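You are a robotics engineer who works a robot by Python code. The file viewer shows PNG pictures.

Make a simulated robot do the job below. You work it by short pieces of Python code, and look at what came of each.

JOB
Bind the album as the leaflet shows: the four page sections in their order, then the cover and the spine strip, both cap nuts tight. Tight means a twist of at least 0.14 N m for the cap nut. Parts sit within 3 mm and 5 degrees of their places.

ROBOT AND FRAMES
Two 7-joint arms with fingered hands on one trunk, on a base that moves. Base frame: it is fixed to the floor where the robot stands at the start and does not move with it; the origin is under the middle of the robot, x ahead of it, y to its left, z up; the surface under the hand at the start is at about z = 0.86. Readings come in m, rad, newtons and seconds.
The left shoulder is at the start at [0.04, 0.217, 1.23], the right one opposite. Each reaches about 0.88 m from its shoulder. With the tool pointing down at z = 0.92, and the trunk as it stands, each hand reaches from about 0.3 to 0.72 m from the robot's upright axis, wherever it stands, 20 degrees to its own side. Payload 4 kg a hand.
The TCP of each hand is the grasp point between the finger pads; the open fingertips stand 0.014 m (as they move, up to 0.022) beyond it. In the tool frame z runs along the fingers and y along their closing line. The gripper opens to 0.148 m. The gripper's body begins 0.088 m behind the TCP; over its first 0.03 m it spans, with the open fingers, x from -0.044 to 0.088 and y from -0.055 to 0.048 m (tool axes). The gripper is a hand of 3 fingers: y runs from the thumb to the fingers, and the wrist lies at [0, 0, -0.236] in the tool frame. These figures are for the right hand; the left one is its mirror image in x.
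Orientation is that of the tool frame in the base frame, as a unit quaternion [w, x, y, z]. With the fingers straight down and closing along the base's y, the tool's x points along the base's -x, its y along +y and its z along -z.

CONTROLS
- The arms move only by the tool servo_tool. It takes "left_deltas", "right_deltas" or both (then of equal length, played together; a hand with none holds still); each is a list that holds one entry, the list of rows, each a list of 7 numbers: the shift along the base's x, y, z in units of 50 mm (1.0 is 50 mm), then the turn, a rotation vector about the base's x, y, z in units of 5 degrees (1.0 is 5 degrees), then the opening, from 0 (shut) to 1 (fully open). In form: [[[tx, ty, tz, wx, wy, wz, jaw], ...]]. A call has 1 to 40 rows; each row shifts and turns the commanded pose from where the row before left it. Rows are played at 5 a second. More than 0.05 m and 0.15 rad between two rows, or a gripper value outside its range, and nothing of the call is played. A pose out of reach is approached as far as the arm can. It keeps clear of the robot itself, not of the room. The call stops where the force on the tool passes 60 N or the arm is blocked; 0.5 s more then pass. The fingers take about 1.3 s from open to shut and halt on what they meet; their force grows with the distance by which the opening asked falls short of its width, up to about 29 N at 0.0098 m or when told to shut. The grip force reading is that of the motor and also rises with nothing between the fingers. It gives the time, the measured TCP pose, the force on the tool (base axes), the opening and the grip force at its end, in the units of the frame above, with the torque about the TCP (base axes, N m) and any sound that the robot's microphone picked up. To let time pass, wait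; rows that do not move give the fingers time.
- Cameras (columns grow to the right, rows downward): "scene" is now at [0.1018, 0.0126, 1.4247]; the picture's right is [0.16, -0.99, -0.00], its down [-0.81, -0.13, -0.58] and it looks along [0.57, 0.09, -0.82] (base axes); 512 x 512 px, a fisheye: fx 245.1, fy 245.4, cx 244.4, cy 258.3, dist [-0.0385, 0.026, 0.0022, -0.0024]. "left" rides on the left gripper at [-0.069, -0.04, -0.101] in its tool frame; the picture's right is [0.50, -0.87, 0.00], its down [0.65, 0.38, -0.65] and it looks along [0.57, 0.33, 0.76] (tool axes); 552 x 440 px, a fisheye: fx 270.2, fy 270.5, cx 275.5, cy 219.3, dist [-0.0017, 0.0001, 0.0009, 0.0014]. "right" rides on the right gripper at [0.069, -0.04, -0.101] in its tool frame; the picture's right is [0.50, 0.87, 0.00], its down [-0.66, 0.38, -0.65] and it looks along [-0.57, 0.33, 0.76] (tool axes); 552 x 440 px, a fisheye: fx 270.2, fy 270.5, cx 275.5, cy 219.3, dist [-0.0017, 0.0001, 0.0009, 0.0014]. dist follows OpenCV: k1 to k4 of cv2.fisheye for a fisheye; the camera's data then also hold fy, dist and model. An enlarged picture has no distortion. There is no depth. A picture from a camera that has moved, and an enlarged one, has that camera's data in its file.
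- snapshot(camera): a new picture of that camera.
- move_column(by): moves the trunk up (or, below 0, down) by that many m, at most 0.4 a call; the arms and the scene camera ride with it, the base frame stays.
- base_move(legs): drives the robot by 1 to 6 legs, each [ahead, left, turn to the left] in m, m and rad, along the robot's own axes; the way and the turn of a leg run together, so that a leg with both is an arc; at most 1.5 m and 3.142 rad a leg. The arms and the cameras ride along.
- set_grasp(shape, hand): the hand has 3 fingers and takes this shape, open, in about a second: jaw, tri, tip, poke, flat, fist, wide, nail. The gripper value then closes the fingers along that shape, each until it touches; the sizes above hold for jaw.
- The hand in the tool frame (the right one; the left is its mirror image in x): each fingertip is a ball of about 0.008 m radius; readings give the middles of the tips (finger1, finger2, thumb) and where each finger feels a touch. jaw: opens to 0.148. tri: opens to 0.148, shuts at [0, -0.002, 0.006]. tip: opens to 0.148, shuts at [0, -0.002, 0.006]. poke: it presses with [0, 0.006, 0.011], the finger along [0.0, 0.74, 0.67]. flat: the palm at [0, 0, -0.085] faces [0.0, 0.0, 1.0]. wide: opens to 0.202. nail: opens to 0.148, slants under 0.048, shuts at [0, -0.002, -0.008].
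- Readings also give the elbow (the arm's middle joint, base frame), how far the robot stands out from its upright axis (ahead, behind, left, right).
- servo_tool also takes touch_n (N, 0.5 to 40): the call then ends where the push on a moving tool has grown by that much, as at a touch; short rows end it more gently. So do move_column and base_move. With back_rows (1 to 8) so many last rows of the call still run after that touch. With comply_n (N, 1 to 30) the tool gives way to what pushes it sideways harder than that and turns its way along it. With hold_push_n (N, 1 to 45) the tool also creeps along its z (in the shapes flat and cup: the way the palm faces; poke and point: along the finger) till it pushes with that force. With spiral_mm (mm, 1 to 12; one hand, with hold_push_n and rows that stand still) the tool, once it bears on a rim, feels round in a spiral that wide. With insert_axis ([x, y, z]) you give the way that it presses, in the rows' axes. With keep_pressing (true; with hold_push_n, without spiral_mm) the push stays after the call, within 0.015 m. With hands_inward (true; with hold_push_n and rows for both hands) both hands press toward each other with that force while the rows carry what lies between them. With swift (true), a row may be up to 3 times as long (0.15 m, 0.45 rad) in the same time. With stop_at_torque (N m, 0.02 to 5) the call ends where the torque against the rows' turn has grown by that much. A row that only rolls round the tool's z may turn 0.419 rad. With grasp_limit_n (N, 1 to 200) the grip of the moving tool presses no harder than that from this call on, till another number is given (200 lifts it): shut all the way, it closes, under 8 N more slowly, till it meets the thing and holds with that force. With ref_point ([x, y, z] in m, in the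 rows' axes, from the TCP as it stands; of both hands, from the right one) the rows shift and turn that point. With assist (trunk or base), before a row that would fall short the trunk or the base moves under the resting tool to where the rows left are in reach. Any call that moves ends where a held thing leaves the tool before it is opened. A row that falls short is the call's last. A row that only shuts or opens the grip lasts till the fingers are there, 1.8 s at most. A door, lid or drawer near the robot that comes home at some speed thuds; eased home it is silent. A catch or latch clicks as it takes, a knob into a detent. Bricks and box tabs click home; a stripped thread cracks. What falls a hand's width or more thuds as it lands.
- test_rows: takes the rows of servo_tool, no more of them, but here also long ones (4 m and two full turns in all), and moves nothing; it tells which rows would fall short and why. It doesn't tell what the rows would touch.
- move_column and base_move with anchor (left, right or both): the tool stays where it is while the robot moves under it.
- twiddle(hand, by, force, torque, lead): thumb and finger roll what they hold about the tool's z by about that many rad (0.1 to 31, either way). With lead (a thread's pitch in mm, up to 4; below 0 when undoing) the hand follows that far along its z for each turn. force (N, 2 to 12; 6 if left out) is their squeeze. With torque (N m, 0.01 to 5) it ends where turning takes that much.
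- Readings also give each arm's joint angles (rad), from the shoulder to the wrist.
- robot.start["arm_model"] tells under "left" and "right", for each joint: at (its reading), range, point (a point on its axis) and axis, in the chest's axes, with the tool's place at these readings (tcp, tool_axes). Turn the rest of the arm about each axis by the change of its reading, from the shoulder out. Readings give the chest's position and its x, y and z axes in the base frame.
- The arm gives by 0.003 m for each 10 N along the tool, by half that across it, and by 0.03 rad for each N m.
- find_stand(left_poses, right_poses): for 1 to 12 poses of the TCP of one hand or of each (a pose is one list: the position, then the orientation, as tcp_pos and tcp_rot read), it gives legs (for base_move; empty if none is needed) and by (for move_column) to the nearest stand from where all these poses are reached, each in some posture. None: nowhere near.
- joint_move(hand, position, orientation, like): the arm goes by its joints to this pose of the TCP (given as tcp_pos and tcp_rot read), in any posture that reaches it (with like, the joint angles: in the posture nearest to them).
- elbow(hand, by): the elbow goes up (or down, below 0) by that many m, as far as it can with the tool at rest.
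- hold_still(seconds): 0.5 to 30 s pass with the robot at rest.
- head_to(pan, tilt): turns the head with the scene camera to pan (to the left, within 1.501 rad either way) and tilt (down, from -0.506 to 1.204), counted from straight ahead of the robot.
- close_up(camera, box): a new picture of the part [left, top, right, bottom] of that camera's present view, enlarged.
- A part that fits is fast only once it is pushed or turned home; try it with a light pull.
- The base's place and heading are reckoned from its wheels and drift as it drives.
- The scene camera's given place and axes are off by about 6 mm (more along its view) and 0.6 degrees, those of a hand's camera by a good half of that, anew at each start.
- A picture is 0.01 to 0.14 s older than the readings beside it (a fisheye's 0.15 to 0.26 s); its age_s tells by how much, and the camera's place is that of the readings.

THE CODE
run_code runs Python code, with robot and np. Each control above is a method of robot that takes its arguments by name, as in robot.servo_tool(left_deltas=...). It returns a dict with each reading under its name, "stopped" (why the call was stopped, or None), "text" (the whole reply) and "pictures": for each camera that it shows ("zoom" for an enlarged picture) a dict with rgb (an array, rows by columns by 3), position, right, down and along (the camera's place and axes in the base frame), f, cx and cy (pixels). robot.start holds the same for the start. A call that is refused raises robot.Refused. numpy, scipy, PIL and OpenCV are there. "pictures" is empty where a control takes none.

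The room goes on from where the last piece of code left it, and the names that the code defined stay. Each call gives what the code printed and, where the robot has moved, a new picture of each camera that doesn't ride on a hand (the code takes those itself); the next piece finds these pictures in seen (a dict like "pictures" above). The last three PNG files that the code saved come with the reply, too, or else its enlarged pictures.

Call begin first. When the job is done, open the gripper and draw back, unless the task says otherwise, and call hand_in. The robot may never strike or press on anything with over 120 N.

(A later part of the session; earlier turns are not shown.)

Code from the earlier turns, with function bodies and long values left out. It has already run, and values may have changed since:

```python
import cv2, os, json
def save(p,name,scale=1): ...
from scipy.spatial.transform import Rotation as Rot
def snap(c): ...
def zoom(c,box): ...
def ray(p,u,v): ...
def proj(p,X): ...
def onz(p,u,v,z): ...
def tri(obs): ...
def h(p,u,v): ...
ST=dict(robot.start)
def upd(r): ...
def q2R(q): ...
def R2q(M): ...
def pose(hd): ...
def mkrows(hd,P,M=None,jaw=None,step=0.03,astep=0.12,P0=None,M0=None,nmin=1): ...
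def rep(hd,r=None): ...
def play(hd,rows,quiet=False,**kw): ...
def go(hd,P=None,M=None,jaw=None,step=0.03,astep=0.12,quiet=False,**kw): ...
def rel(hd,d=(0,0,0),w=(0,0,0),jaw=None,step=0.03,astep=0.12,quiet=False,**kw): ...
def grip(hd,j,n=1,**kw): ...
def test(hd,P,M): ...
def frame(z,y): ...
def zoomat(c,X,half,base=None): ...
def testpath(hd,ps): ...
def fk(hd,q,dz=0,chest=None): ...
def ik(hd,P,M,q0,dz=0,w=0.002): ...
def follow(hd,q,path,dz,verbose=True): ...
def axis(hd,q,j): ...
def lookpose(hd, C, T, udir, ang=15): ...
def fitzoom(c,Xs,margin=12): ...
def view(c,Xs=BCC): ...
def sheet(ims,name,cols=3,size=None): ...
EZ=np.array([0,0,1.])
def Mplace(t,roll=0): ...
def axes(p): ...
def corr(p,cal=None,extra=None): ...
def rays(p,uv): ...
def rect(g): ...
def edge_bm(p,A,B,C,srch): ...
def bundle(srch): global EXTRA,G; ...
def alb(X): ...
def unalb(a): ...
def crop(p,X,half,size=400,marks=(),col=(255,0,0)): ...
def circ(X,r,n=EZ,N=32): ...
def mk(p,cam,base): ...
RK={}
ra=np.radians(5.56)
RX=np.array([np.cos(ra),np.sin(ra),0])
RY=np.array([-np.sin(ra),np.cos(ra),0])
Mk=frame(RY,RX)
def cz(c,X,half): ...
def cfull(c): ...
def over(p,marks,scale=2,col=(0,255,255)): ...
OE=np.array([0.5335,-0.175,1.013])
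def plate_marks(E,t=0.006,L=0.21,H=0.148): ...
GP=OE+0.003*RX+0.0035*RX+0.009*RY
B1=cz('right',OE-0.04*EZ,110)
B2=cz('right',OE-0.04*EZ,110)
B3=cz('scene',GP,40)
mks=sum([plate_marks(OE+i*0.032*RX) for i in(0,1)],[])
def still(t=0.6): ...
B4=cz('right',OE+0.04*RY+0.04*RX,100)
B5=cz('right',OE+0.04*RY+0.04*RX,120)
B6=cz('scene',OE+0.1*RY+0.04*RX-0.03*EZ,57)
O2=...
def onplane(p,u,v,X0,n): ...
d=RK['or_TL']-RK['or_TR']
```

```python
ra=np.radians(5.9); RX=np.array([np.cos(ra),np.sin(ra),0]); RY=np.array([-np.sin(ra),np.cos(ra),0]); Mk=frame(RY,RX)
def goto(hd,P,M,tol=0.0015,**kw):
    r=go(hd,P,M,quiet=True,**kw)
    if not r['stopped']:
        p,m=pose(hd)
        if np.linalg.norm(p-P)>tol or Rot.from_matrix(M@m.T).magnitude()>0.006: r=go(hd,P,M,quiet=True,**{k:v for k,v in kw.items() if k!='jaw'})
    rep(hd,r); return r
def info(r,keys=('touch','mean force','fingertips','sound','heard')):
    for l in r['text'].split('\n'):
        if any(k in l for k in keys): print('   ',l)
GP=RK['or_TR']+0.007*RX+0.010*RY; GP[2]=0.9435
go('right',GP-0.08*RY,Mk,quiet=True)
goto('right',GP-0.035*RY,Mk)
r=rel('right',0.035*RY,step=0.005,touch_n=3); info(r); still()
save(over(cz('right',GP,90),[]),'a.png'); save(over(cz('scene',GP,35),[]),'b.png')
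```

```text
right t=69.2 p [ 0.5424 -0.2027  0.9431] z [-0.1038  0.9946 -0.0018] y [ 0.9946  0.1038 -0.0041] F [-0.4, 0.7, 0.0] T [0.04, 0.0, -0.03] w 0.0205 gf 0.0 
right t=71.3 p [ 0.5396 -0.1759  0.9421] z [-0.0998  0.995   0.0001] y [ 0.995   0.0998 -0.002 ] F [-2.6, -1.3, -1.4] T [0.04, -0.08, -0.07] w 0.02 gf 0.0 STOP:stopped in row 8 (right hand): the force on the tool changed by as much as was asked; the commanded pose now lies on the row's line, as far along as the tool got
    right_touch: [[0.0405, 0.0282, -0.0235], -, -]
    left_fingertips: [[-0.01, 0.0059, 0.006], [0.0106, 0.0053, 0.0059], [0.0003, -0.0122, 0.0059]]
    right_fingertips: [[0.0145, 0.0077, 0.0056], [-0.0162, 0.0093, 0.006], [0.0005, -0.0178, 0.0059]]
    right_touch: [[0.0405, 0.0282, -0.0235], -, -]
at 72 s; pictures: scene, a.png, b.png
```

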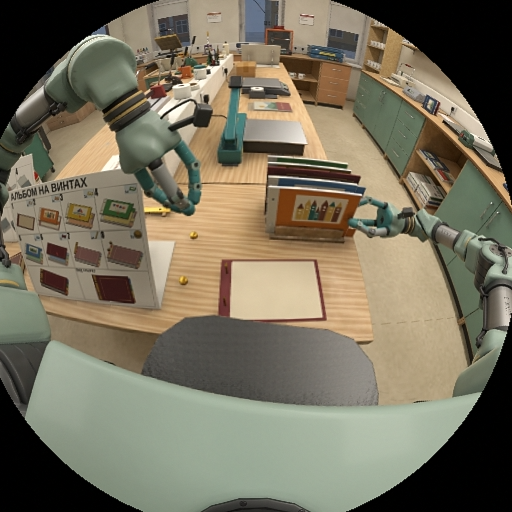

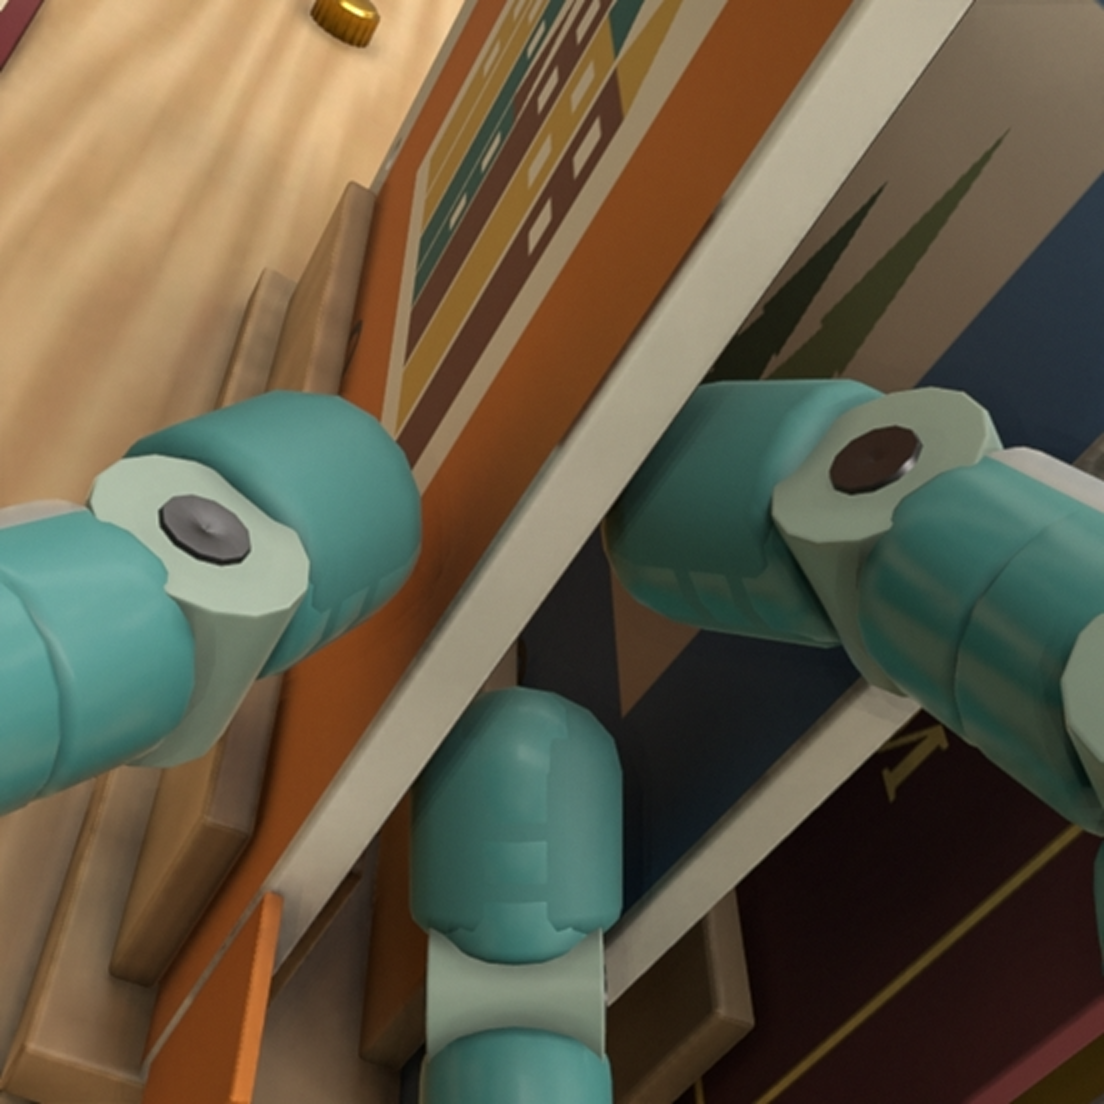

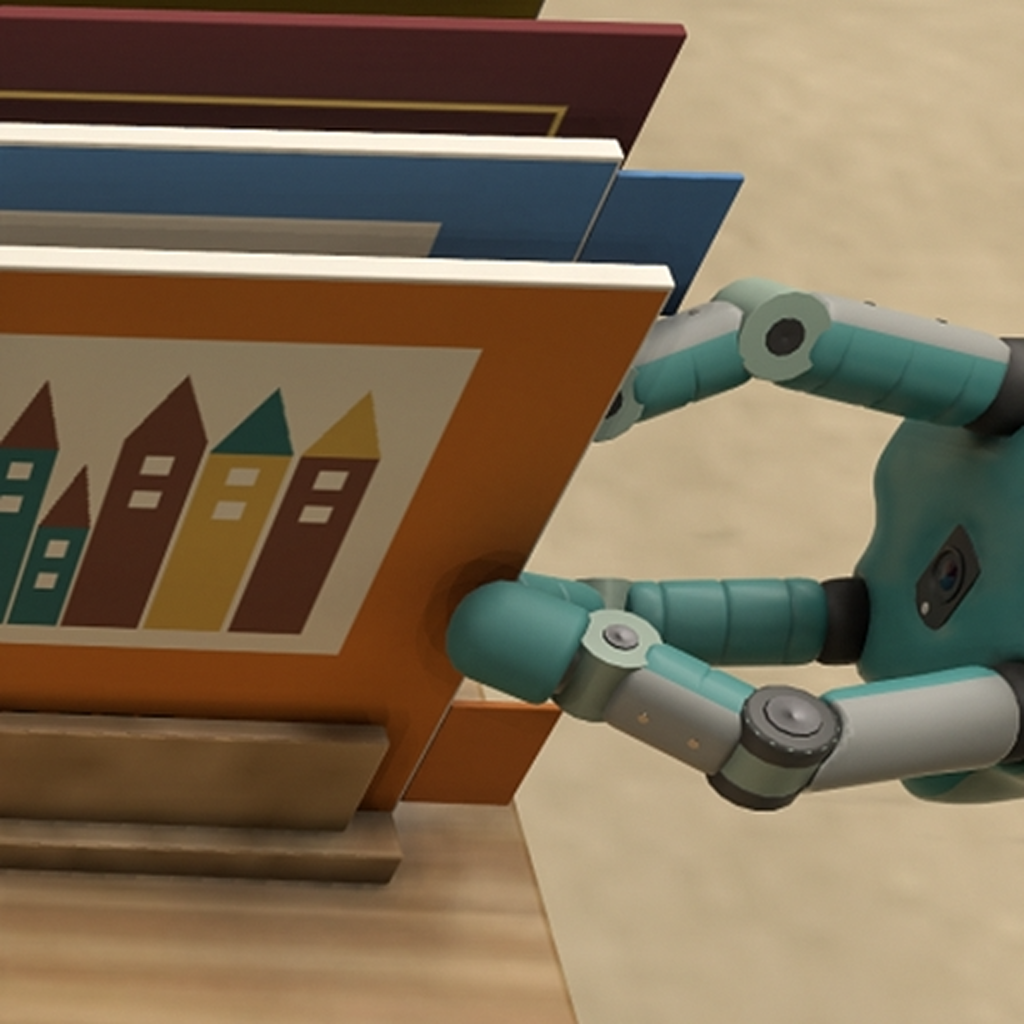

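```python
rel('right',-0.0015*RY-0.001*RX-0.002*EZ,quiet=True)
r=grip('right',0.0,n=2,grasp_limit_n=12); info(r,('right_touch','right_fingertips','right_mean'))
r=rel('right',-0.035*RY,step=0.007,touch_n=8); info(r,('right_touch','right_fingertips','right_mean'))
still(); print(ST['right_mean force'])
save(over(cz('right',pose('right')[0]+0.03*EZ,110),[]),'a.png'); save(over(cz('scene',GP+0.06*RY,62),[]),'b.png')
```

```text
right t=74.5 p [ 0.5394 -0.1784  0.9404] z [-0.1049  0.9945 -0.0008] y [ 0.9945  0.1049 -0.003 ] F [-0.3, 0.5, -0.5] T [-0.01, 0.01, 0.02] w 0.0066 gf 12.6 
    right_touch: [[0.0031, 0.0014, 0.0046], -, [0.0001, -0.0067, 0.0049]]
    right_mean force: [-0.5, -0.05, -0.19]
    right_fingertips: [[0.0045, 0.0041, 0.0056], [-0.0058, 0.0033, 0.0051], [-0.0008, -0.0131, 0.0055]]
    right_touch: [[0.0031, 0.0014, 0.0046], -, [0.0001, -0.0067, 0.0049]]
right t=76.5 p [ 0.5434 -0.2139  0.9395] z [-0.1038  0.9946  0.0003] y [ 0.9946  0.1038 -0.006 ] F [-0.4, 0.9, 0.1] T [-0.01, 0.02, 0.01] w 0.0062 gf 12.1 
    right_touch: [[0.0024, 0.0018, 0.0049], -, [-0.0001, -0.0067, 0.0068]]
    right_fingertips: [[0.0045, 0.0041, 0.0056], [-0.0058, 0.0033, 0.0051], [-0.0008, -0.0131, 0.0055]]
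    right_touch: [[0.0024, 0.0018, 0.0049], -, [-0.0001, -0.0067, 0.0068]]
[-0.27, 1.04, 0.97]
at 77 s; pictures: scene, a.png, b.png
```

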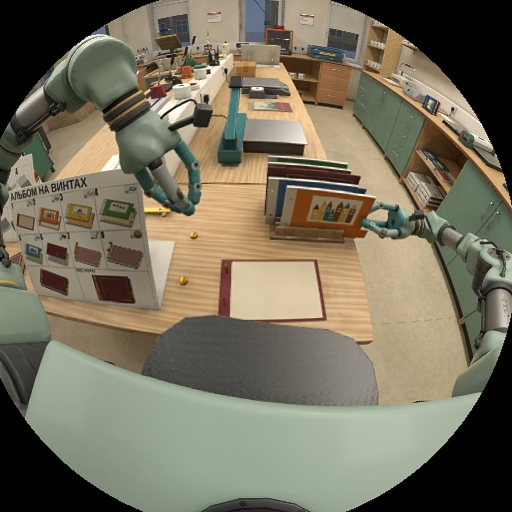

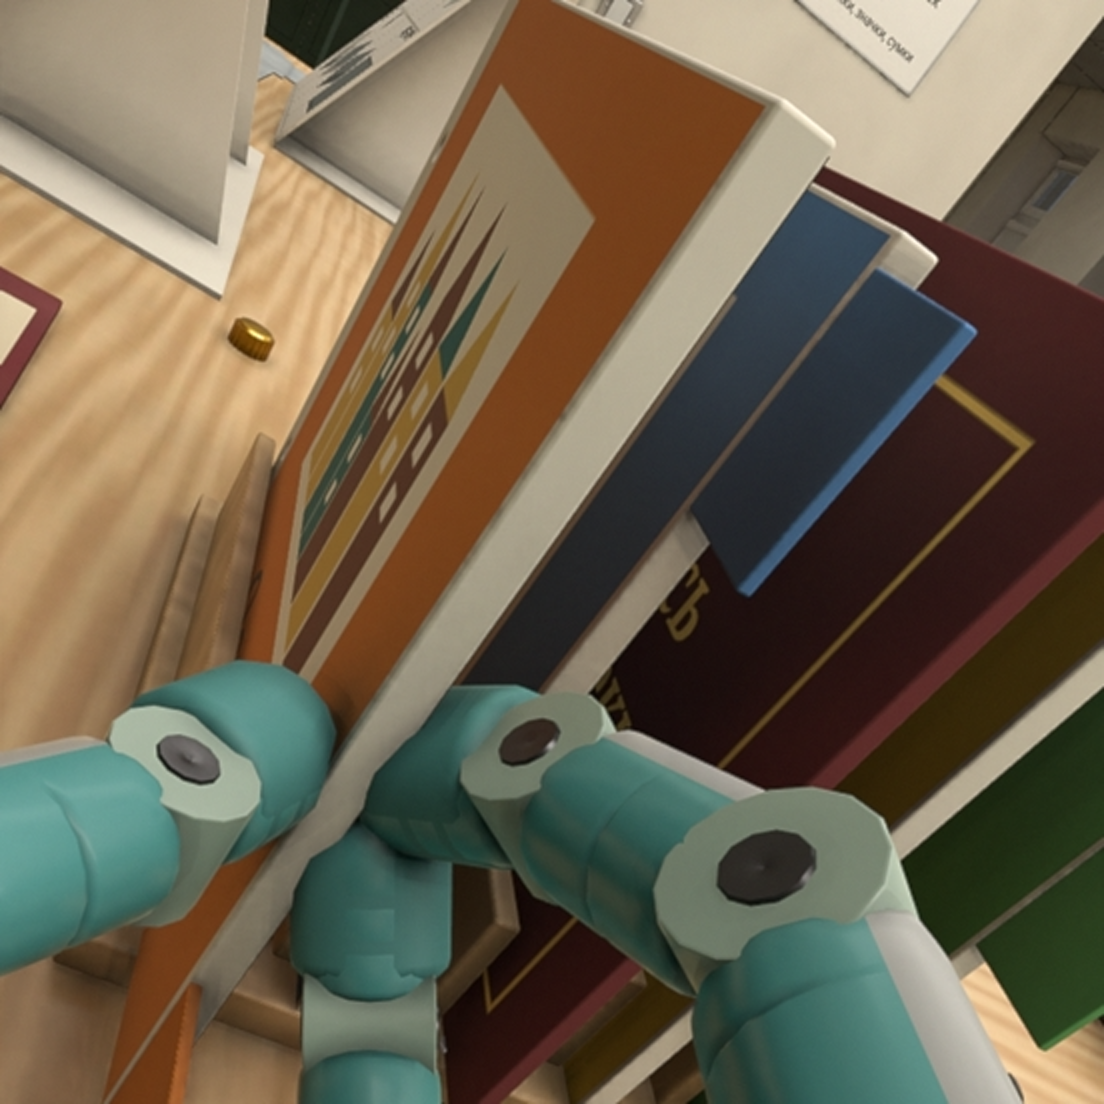

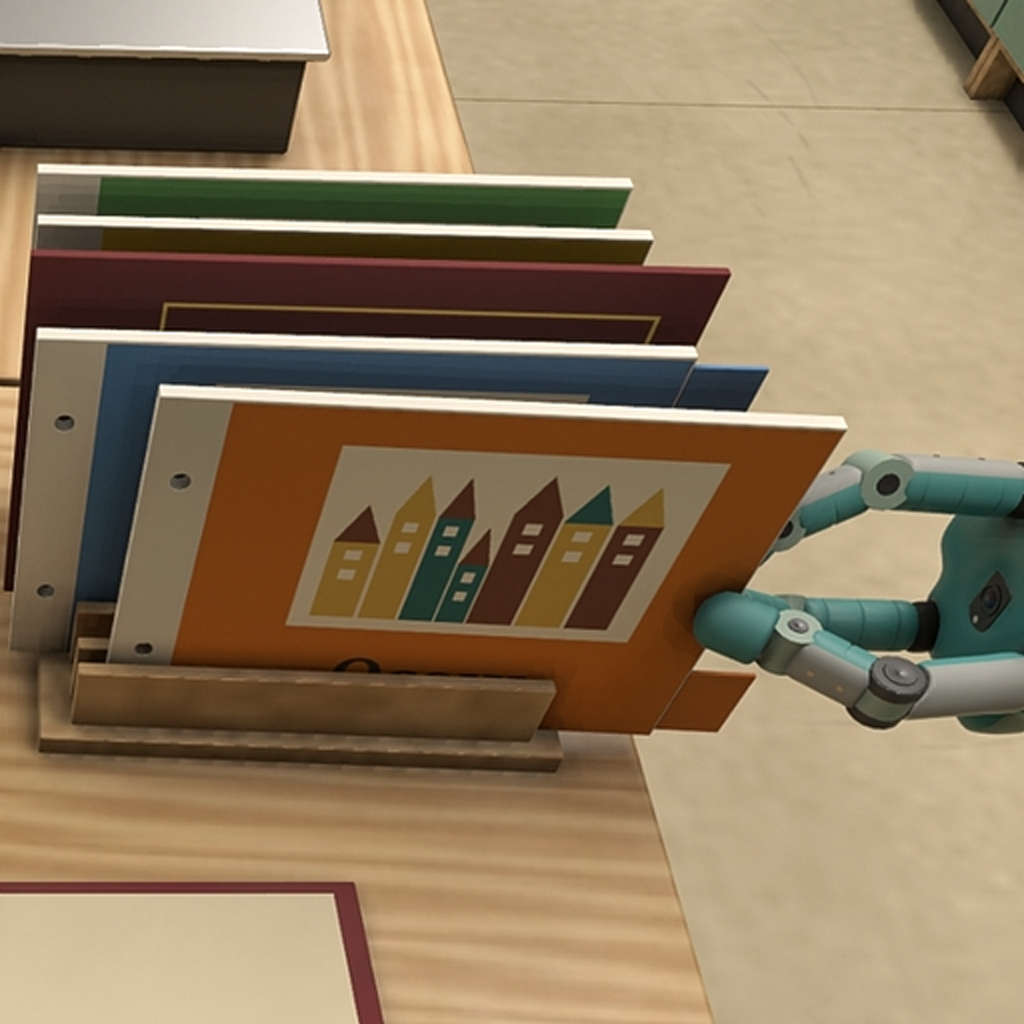

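```python
RI=('right_touch','right_fingertips','right_mean','right_wrist')
def mf(hd='right',t=1.0):
    r=upd(robot.hold_still(seconds=t)); 
    print(hd,'meanF',ST.get(hd+'_mean force'),'T',ST[hd+'_wrist_torque'],'tips',ST[hd+'_fingertips'],'touch',r.get(hd+'_touch'),'w',ST[hd+'_width'],'gf',ST[hd+'_finger_force']); return np.array(ST.get(hd+'_mean force'))
grip('right',0.13,n=2,quiet=True); mf()
p,_=pose('right')
r=rel('right',0.024*RY+0.003*EZ,step=0.005,touch_n=3); mf()
r=grip('right',0.0,n=2,grasp_limit_n=200); mf()
save(over(cz('right',pose('right')[0]+0.03*EZ,110),[]),'a.png')
r=rel('right',0.010*EZ,step=0.003); mf(t=2)
save(over(cz('right',pose('right')[0]+0.03*EZ,110),[]),'b.png'); save(over(cz('scene',GP+0.06*RY,62),[]),'c.png')
```

```text
right meanF [0.0, 0.14, 0.17] T [-0.01, 0.0, 0.03] tips [[0.015, 0.009, 0.0062], [-0.0153, 0.0087, 0.006], [0.0002, -0.0181, 0.0056]] touch None w 0.0192 gf 0.1
right t=81.1 p [ 0.5412 -0.1904  0.9442] z [-0.1009  0.9949 -0.0008] y [ 0.9949  0.1009 -0.003 ] F [1.5, 0.0, -0.7] T [0.0, 0.02, 0.02] w 0.0192 gf 0.1 
right meanF [0.28, 0.27, 0.05] T [0.02, 0.01, 0.01] tips [[0.015, 0.009, 0.0062], [-0.0153, 0.0087, 0.006], [0.0002, -0.0181, 0.0056]] touch None w 0.0192 gf 0.0
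right t=83.3 p [ 0.541  -0.19    0.9443] z [-0.1038  0.9946 -0.0018] y [ 0.9946  0.1038 -0.0041] F [-0.5, 0.2, 0.6] T [0.02, 0.04, 0.01] w 0.0034 gf 29.0 
    right_touch: [[0.0016, 0.0015, 0.004], -, [0.0, -0.0062, 0.0058]]
right meanF [-0.66, 0.56, 0.17] T [0.02, 0.02, 0.03] tips [[0.0049, 0.0048, 0.0047], [-0.0054, 0.0045, 0.0042], [0.0, -0.0111, 0.0059]] touch [[0.0019, 0.0017, 0.0047], None, [0.0, -0.0069, 0.0056]] w 0.0036 gf 28.8
right t=85.9 p [ 0.5406 -0.1902  0.9526] z [-0.1038  0.9946 -0.0018] y [ 0.9946  0.1038 -0.0041] F [-0.5, 0.5, -0.3] T [-0.06, 0.0, 0.02] w 0.0037 gf 29.3 
    right_touch: [-, -, [0.0002, -0.0061, 0.0055]]
right meanF [-0.05, -0.07, -0.89] T [-0.05, 0.0, 0.0] tips [[0.0049, 0.0048, 0.0047], [-0.0054, 0.0045, 0.0042], [-0.0002, -0.0105, 0.0058]] touch [None, None, [0.0, -0.0065, 0.0057]] w 0.0037 gf 29.8
at 88 s; pictures: scene, a.png, b.png, c.png
```

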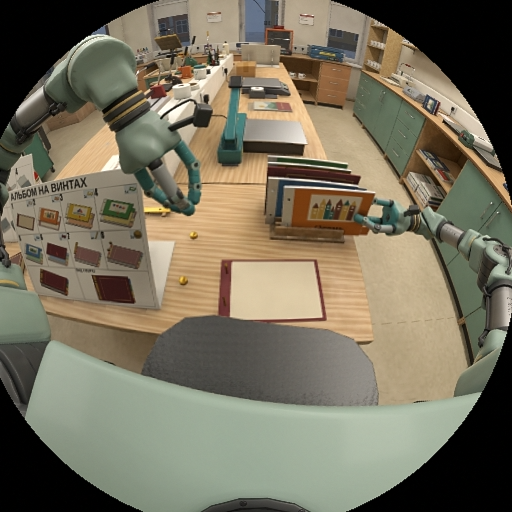

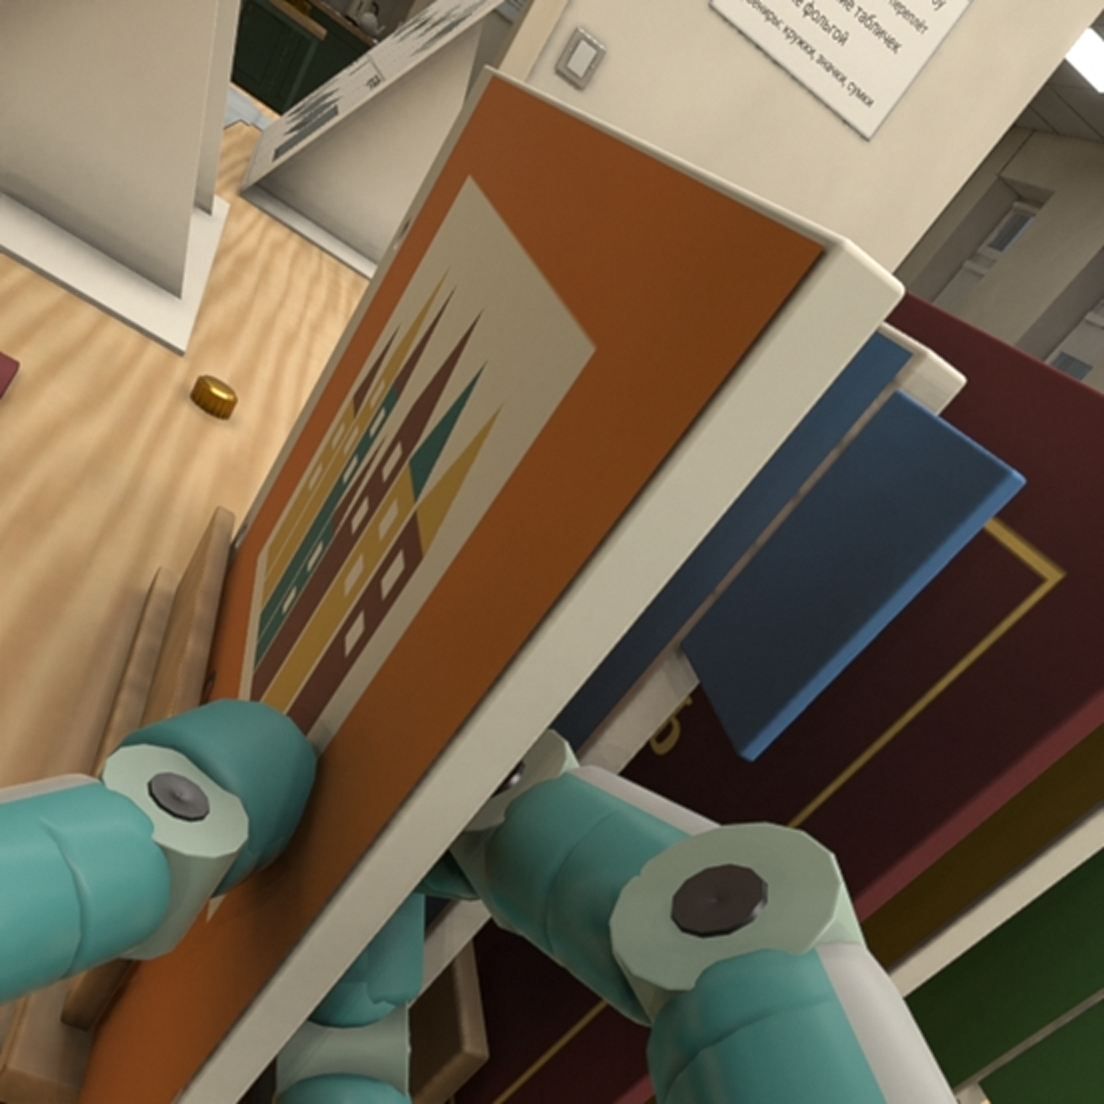

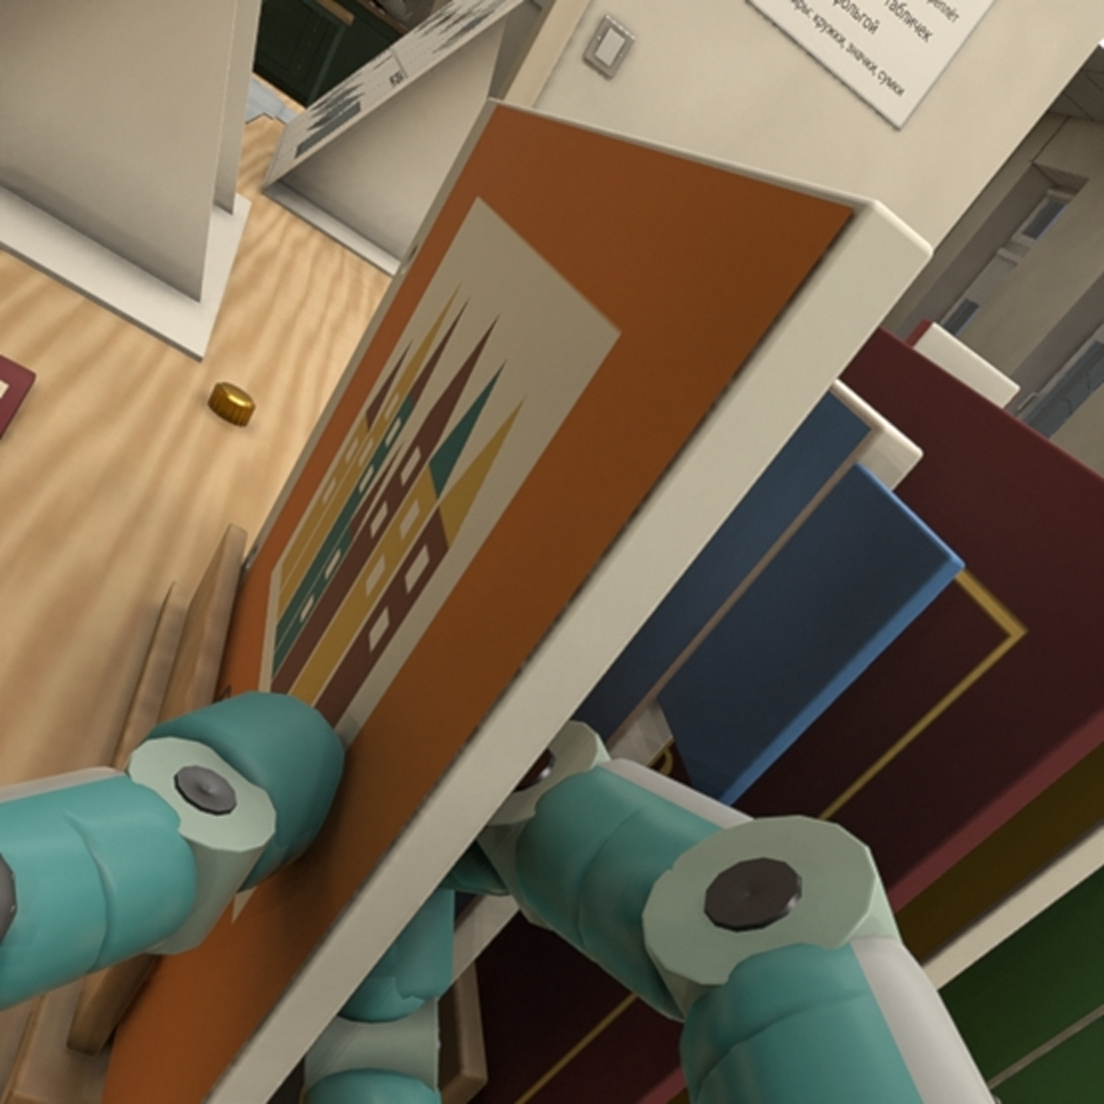

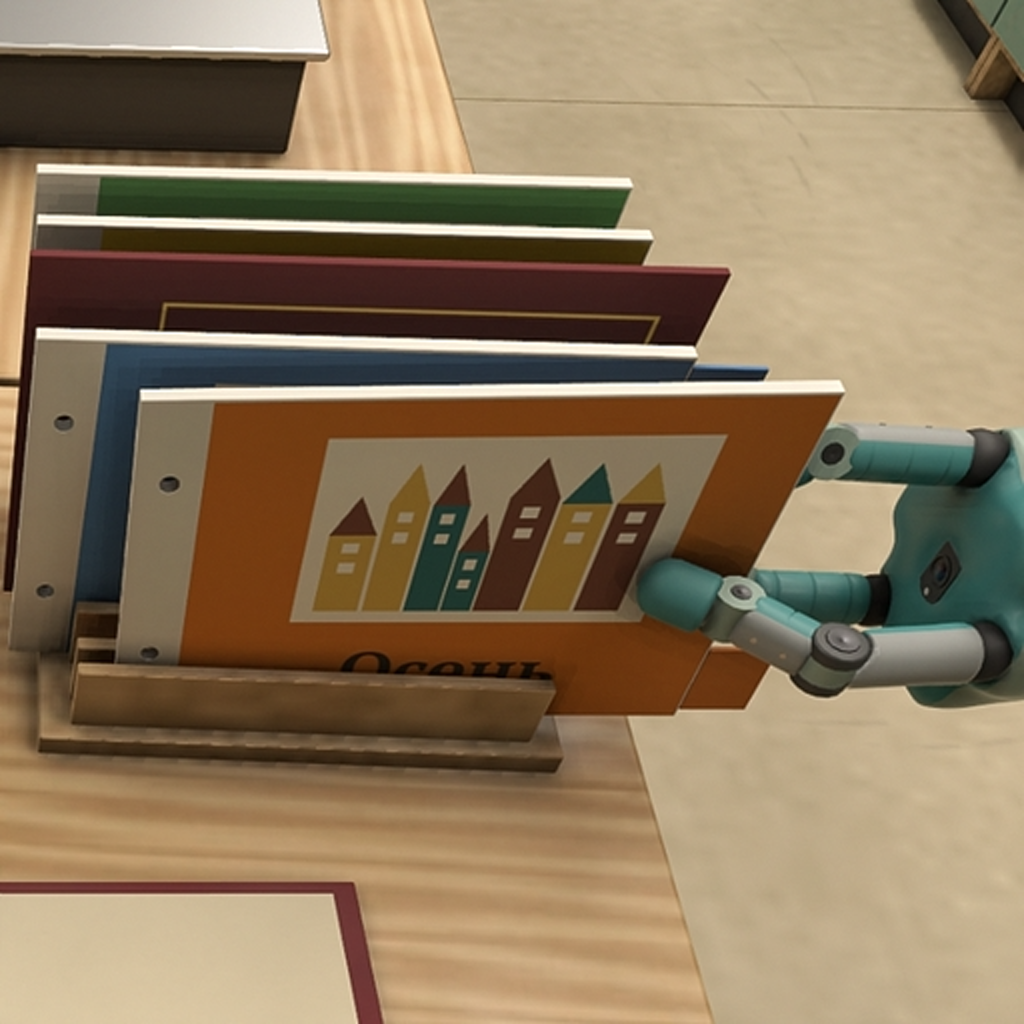

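```python
def avgFT(hd='right',n=6):
    F=[];T=[]
    for i in range(n):
        r=upd(robot.hold_still(seconds=0.5)); F.append(ST[hd+'_mean force']);T.append(ST[hd+'_wrist_torque'])
    print('F',np.mean(F,0),'T',np.mean(T,0),'tips',ST[hd+'_fingertips'],'w',ST[hd+'_width'],'gf',ST[hd+'_finger_force']); return np.mean(F,0),np.mean(T,0)
avgFT()
r=rel('right',0.010*EZ,step=0.003); avgFT()
save(over(cz('scene',GP+0.06*RY,62),[]),'c.png')
```

```text
F [-0.1717  0.0683 -1.1817] T [-0.0383  0.      0.0167] tips [[0.0049, 0.0048, 0.0047], [-0.0054, 0.0045, 0.0042], [-0.0002, -0.0105, 0.0058]] w 0.0037 gf 28.3
right t=92.3 p [ 0.5403 -0.1906  0.9631] z [-0.1029  0.9947 -0.0028] y [ 0.9947  0.1029 -0.0032] F [0.2, 0.6, -1.4] T [-0.08, -0.03, 0.04] w 0.0034 gf 29.0 
    right_touch: [-, -, [0.0, -0.0063, 0.0061]]
F [ 0.0233 -0.2033 -1.1367] T [-0.095  -0.0067  0.0233] tips [[0.0049, 0.0048, 0.0047], [-0.0054, 0.0045, 0.0042], [-0.0002, -0.0105, 0.0058]] w 0.0038 gf 28.9
at 95 s; pictures: scene, c.png
```

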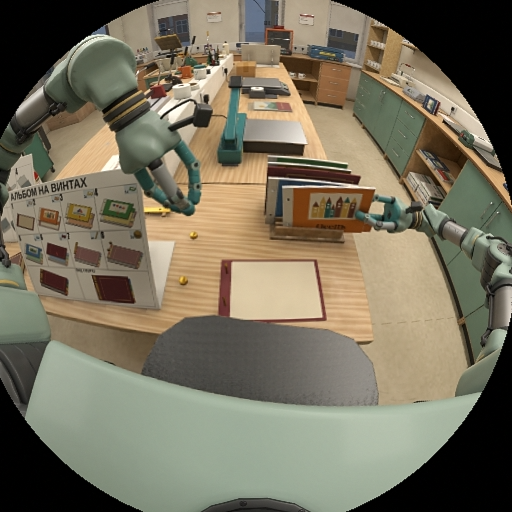

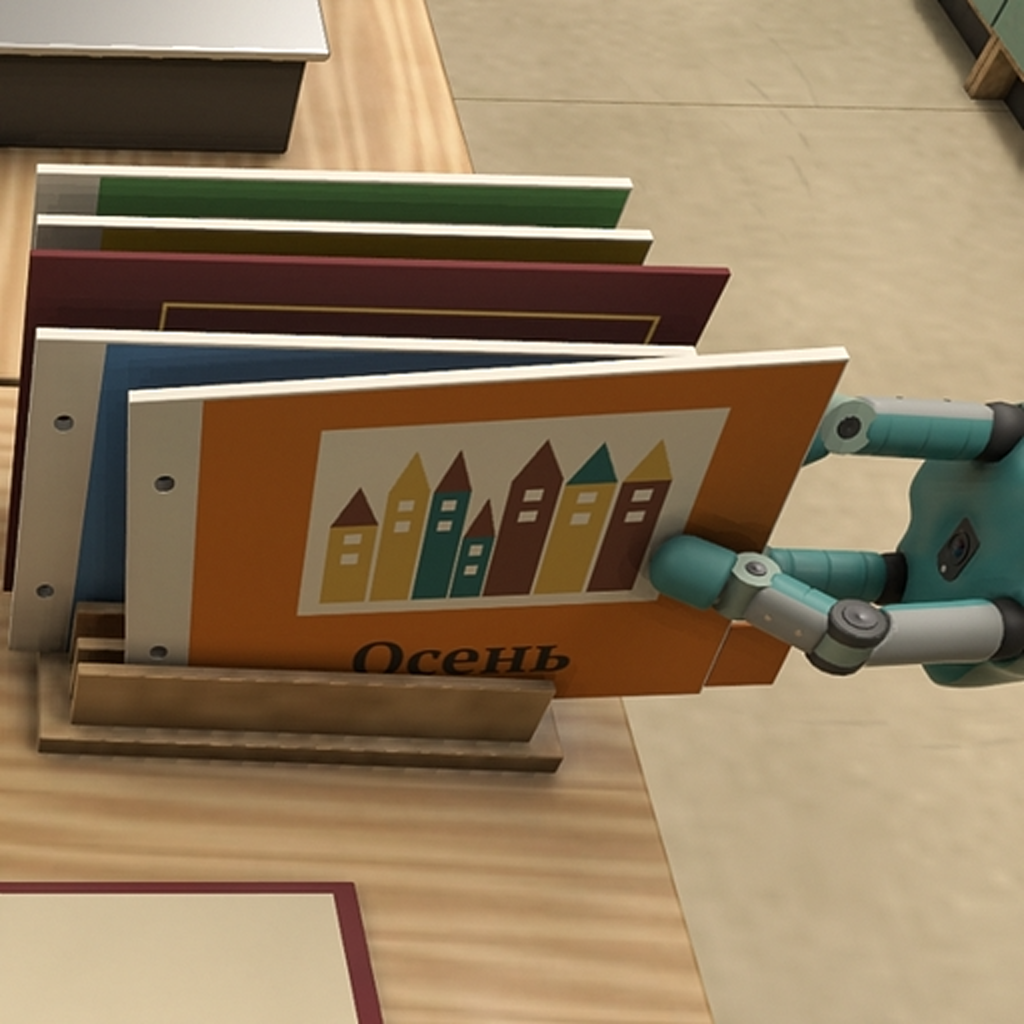

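```python
r=rel('right',0.008*EZ,step=0.003); avgFT()
a=cz('scene',GP+0.06*RY,62); still(5); b=cz('scene',GP+0.06*RY,62)
save(over(a,[]),'b.png');save(over(b,[]),'c.png')
```

```text
right t=96.6 p [ 0.541  -0.1913  0.9713] z [-0.1038  0.9946 -0.0058] y [ 0.9946  0.1038 -0.0043] F [0.3, 0.7, -1.7] T [-0.11, 0.03, 0.0] w 0.0038 gf 28.8 
    right_touch: [-, -, [0.0006, -0.0059, 0.0059]]
F [-0.285   0.075  -1.3367] T [-0.1117 -0.01    0.0083] tips [[0.0049, 0.0048, 0.0047], [-0.0054, 0.0045, 0.0042], [-0.0002, -0.0105, 0.0058]] w 0.0038 gf 29.4
at 105 s; pictures: scene, b.png, c.png
```

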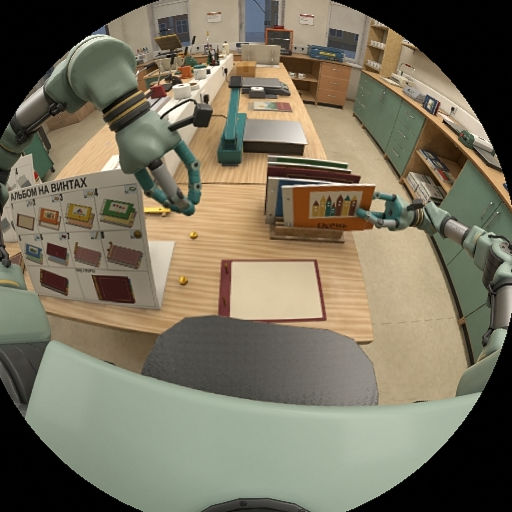

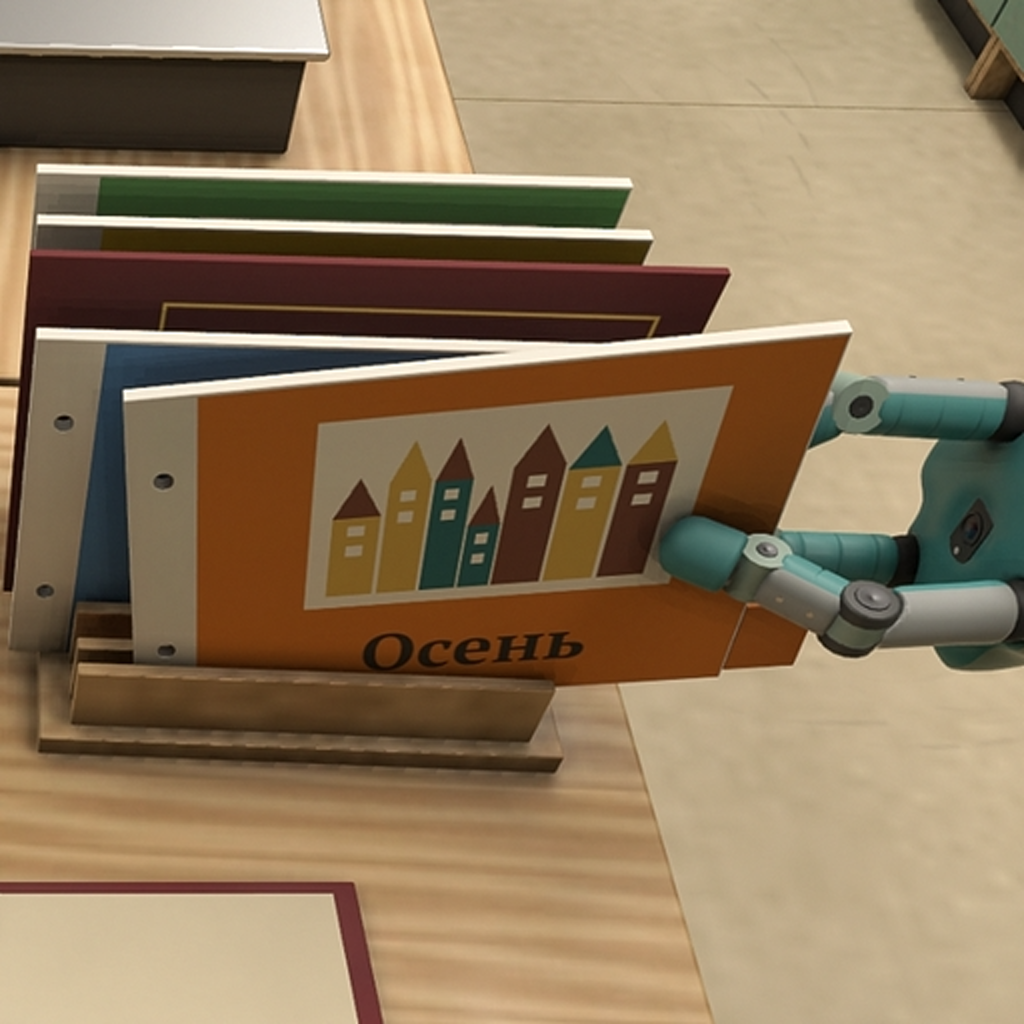

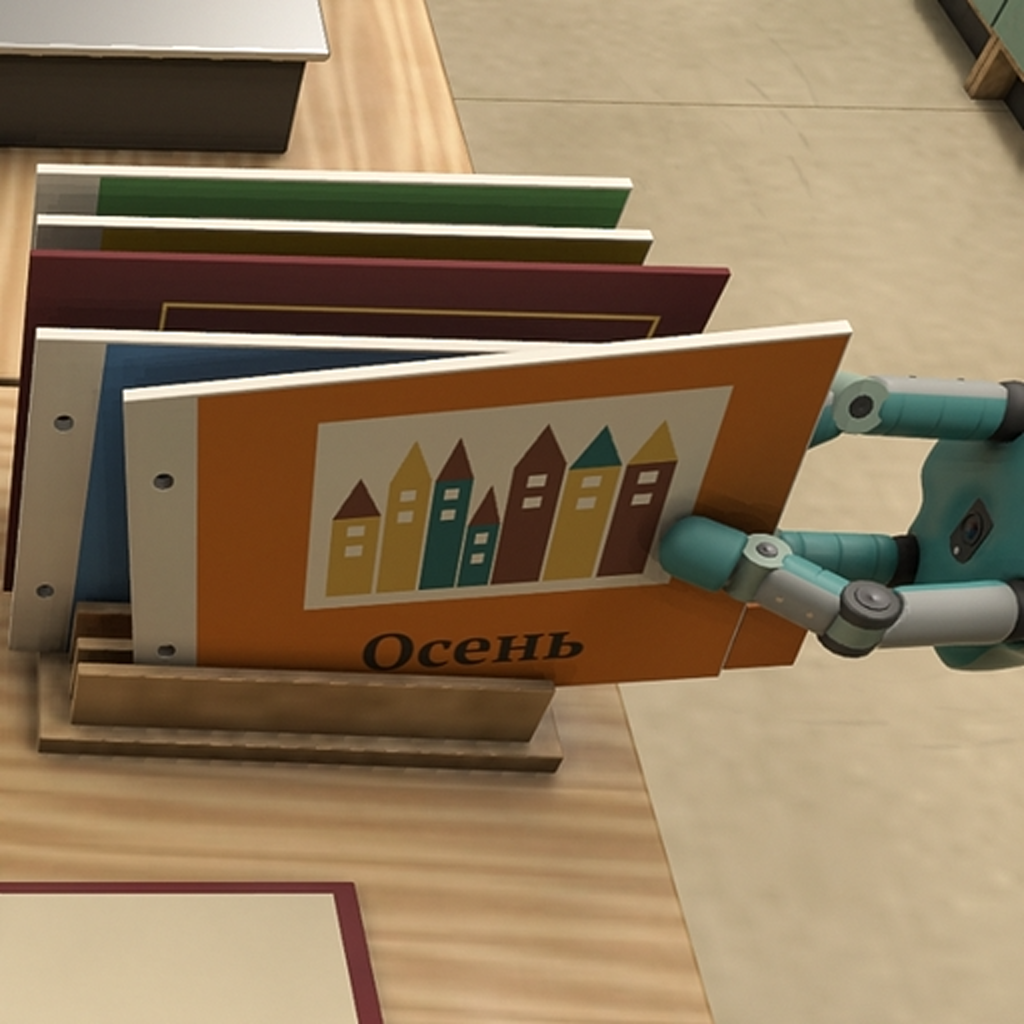

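```python
r=rel('right',-0.027*EZ,step=0.004); avgFT(n=4)
r=rel('right',-0.03*RY,step=0.007,touch_n=8); avgFT(n=3)
grip('right',0.13,n=2,quiet=True); mf()
E1=cz('scene',GP+0.04*RY,66); save(over(E1,[]),'a.png')
E2=cz('right',pose('right')[0]+0.04*EZ,110); save(over(E2,[]),'b.png')
```

```text
right t=106.6 p [ 0.5402 -0.1905  0.9441] z [-0.1018  0.9948  0.0002] y [ 0.9948  0.1018 -0.004 ] F [-0.4, -1.1, -0.2] T [0.06, -0.03, 0.02] w 0.0038 gf 29.1 
    right_touch: [-, -, [-0.0006, -0.0058, 0.0062]]
F [-0.435  -0.7625 -0.2575] T [0.06   0.0075 0.02  ] tips [[0.0049, 0.0048, 0.0047], [-0.0054, 0.0045, 0.0042], [-0.0002, -0.0105, 0.0058]] w 0.0038 gf 29.1
right t=110.5 p [ 0.5432 -0.2221  0.9432] z [-0.1029  0.9947  0.0012] y [ 0.9947  0.1029 -0.0029] F [-0.2, 0.1, -0.7] T [0.08, 0.0, 0.01] w 0.0038 gf 29.1 
    right_touch: [-, -, [-0.0005, -0.0057, 0.0057]]
F [ 0.0133  0.0067 -0.4867] T [0.04   0.0167 0.01  ] tips [[0.0049, 0.0048, 0.0047], [-0.0054, 0.0045, 0.0042], [-0.0002, -0.0105, 0.0058]] w 0.0038 gf 29.1
right meanF [0.03, -0.07, 0.04] T [0.01, 0.0, 0.02] tips [[0.0152, 0.0086, 0.0064], [-0.0151, 0.0084, 0.0066], [0.0, -0.018, 0.0059]] touch None w 0.0198 gf 0.0
at 114 s; pictures: scene, a.png, b.png
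```

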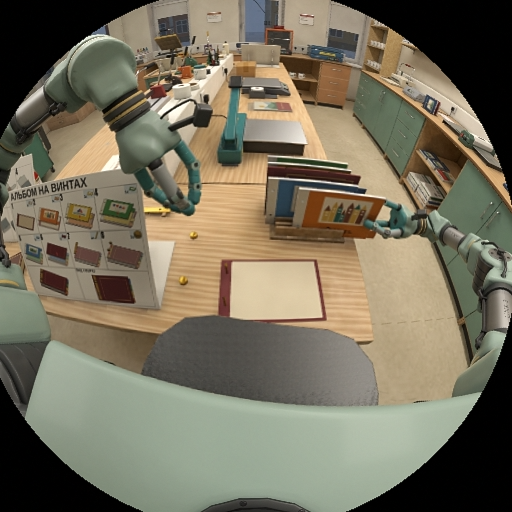

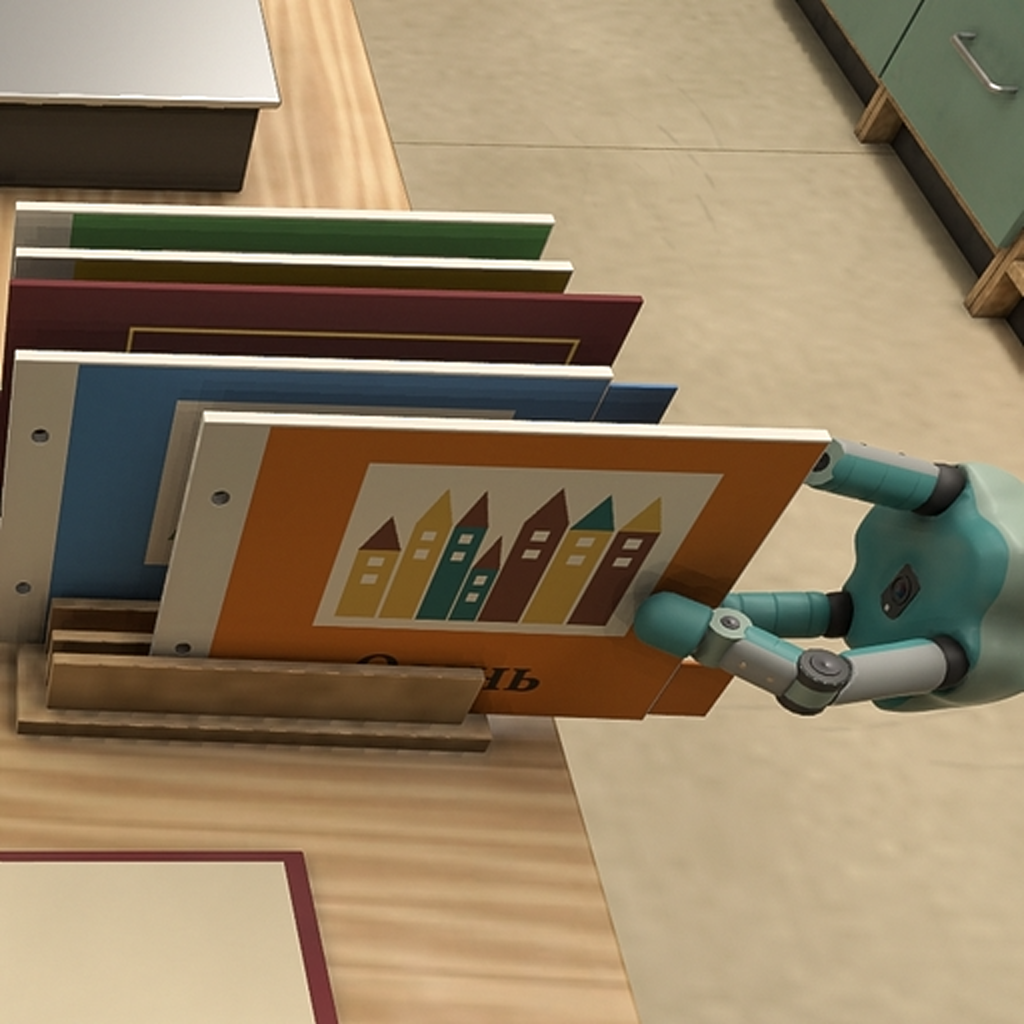

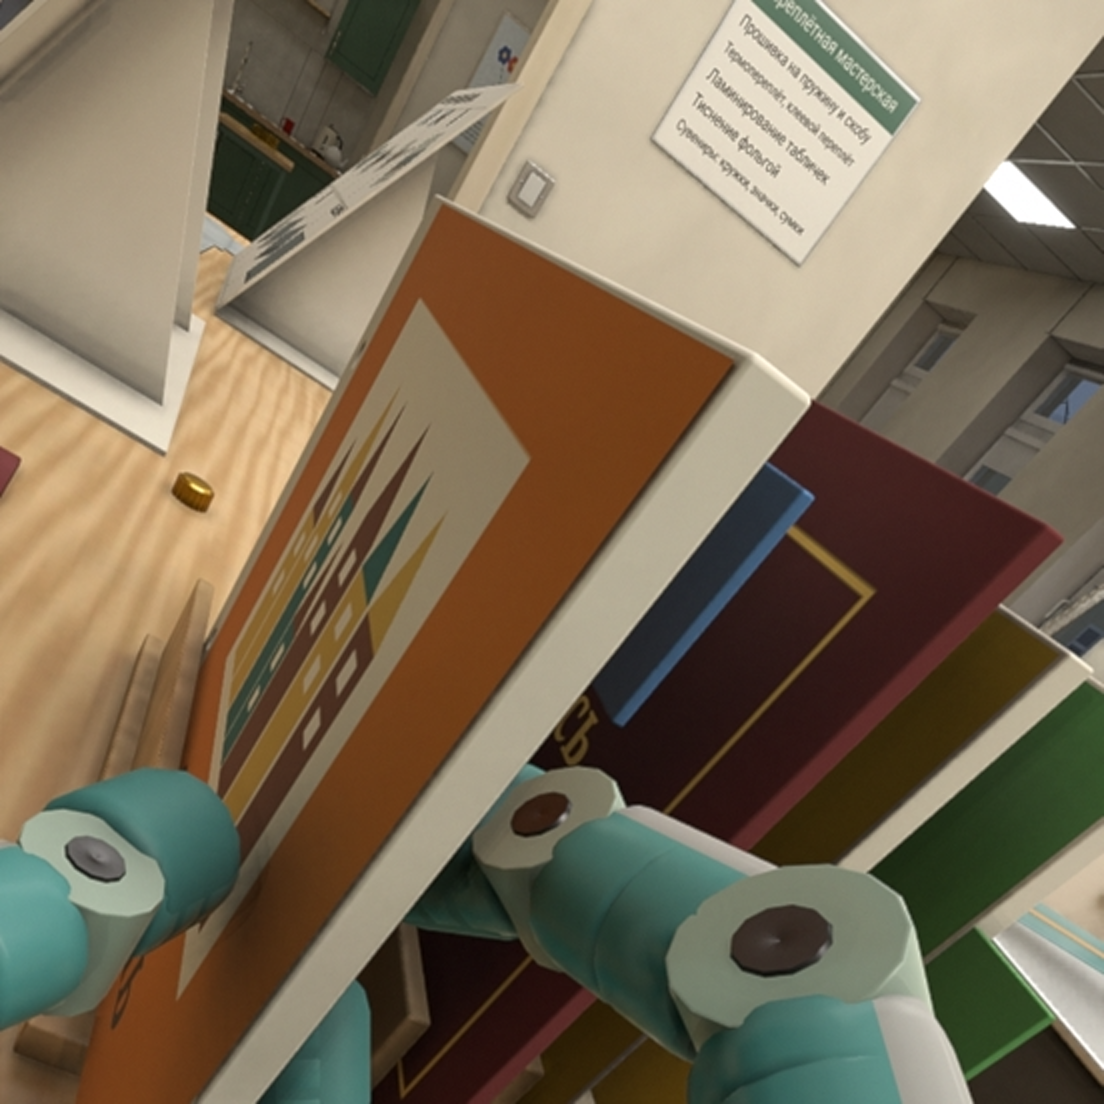

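```python
X,e=tri([h(E1,831,443),h(E2,746,352)]); print(X,e)
p,m=pose('right'); print('edge in tool',m.T@(X-p))
dep=-(m.T@(X-p))[2]+0.005; print('depth',dep)
r=rel('right',(0.060-dep)*RY,step=0.006,touch_n=3); mf()
r=grip('right',0.0,n=2); avgFT(n=3)
r=rel('right',0.015*EZ,step=0.003); avgFT()
save(over(cz('scene',GP+0.04*RY,66),[]),'b.png')
r=rel('right',0.008*EZ,step=0.003); avgFT()
save(over(cz('scene',GP+0.04*RY,66),[]),'c.png')
```

```text
[ 0.5406 -0.2432  1.0175] [0.00037162834194627505, 0.00037252863316869825]
edge in tool [ 0.0742 -0.005  -0.0208]
depth 0.025835313045893538
right t=116.3 p [ 0.5396 -0.1858  0.9445] z [-0.1018  0.9948 -0.0017] y [ 0.9948  0.1018 -0.0061] F [0.1, -0.1, -0.9] T [0.0, -0.03, 0.0] w 0.0198 gf 0.0 
right meanF [0.07, -0.2, -0.06] T [0.02, -0.02, 0.01] tips [[0.0152, 0.0086, 0.0064], [-0.0151, 0.0084, 0.0066], [0.0, -0.018, 0.0059]] touch None w 0.0198 gf 0.0
right t=118.5 p [ 0.5412 -0.1841  0.9438] z [-0.1049  0.9945 -0.0008] y [ 0.9945  0.1049 -0.003 ] F [-1.3, 0.6, 0.1] T [0.0, -0.01, 0.04] w 0.0075 gf 28.7 
    right_touch: [[0.0013, 0.0022, 0.0041], [-0.0038, 0.0015, 0.0043], [0.0003, -0.006, 0.0048]]
F [ 0.1667  0.8367 -0.0933] T [-0.02    0.0033  0.0167] tips [[0.0055, 0.0051, 0.004], [-0.0052, 0.0049, 0.0045], [0.0003, -0.0105, 0.0049]] w 0.0076 gf 28.8
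right t=121.4 p [ 0.5412 -0.1873  0.9583] z [-0.1069  0.9943 -0.0028] y [ 0.9943  0.1068 -0.0032] F [-0.3, -0.1, -1.7] T [-0.07, 0.0, 0.01] w 0.0076 gf 29.3 
    right_touch: [-, -, [-0.0004, -0.0058, 0.0048]]
F [-0.06   -0.2467 -1.6233] T [-0.045  -0.0283 -0.0217] tips [[0.0055, 0.0051, 0.004], [-0.0052, 0.0049, 0.0045], [0.0003, -0.0105, 0.0049]] w 0.0076 gf 28.8
right t=125.7 p [ 0.5415 -0.1868  0.9661] z [-0.1018  0.9948 -0.0038] y [ 0.9948  0.1018 -0.0042] F [-0.6, 0.7, -1.3] T [-0.11, 0.01, 0.0] w 0.0076 gf 29.2 
    right_touch: [-, -, [-0.0006, -0.0066, 0.0049]]
F [-0.2183  0.015  -1.3483] T [-0.0667 -0.0083  0.005 ] tips [[0.0055, 0.0051, 0.004], [-0.0052, 0.0049, 0.0045], [0.0003, -0.0105, 0.0049]] w 0.0076 gf 28.5
at 129 s; pictures: scene, b.png, c.png
```

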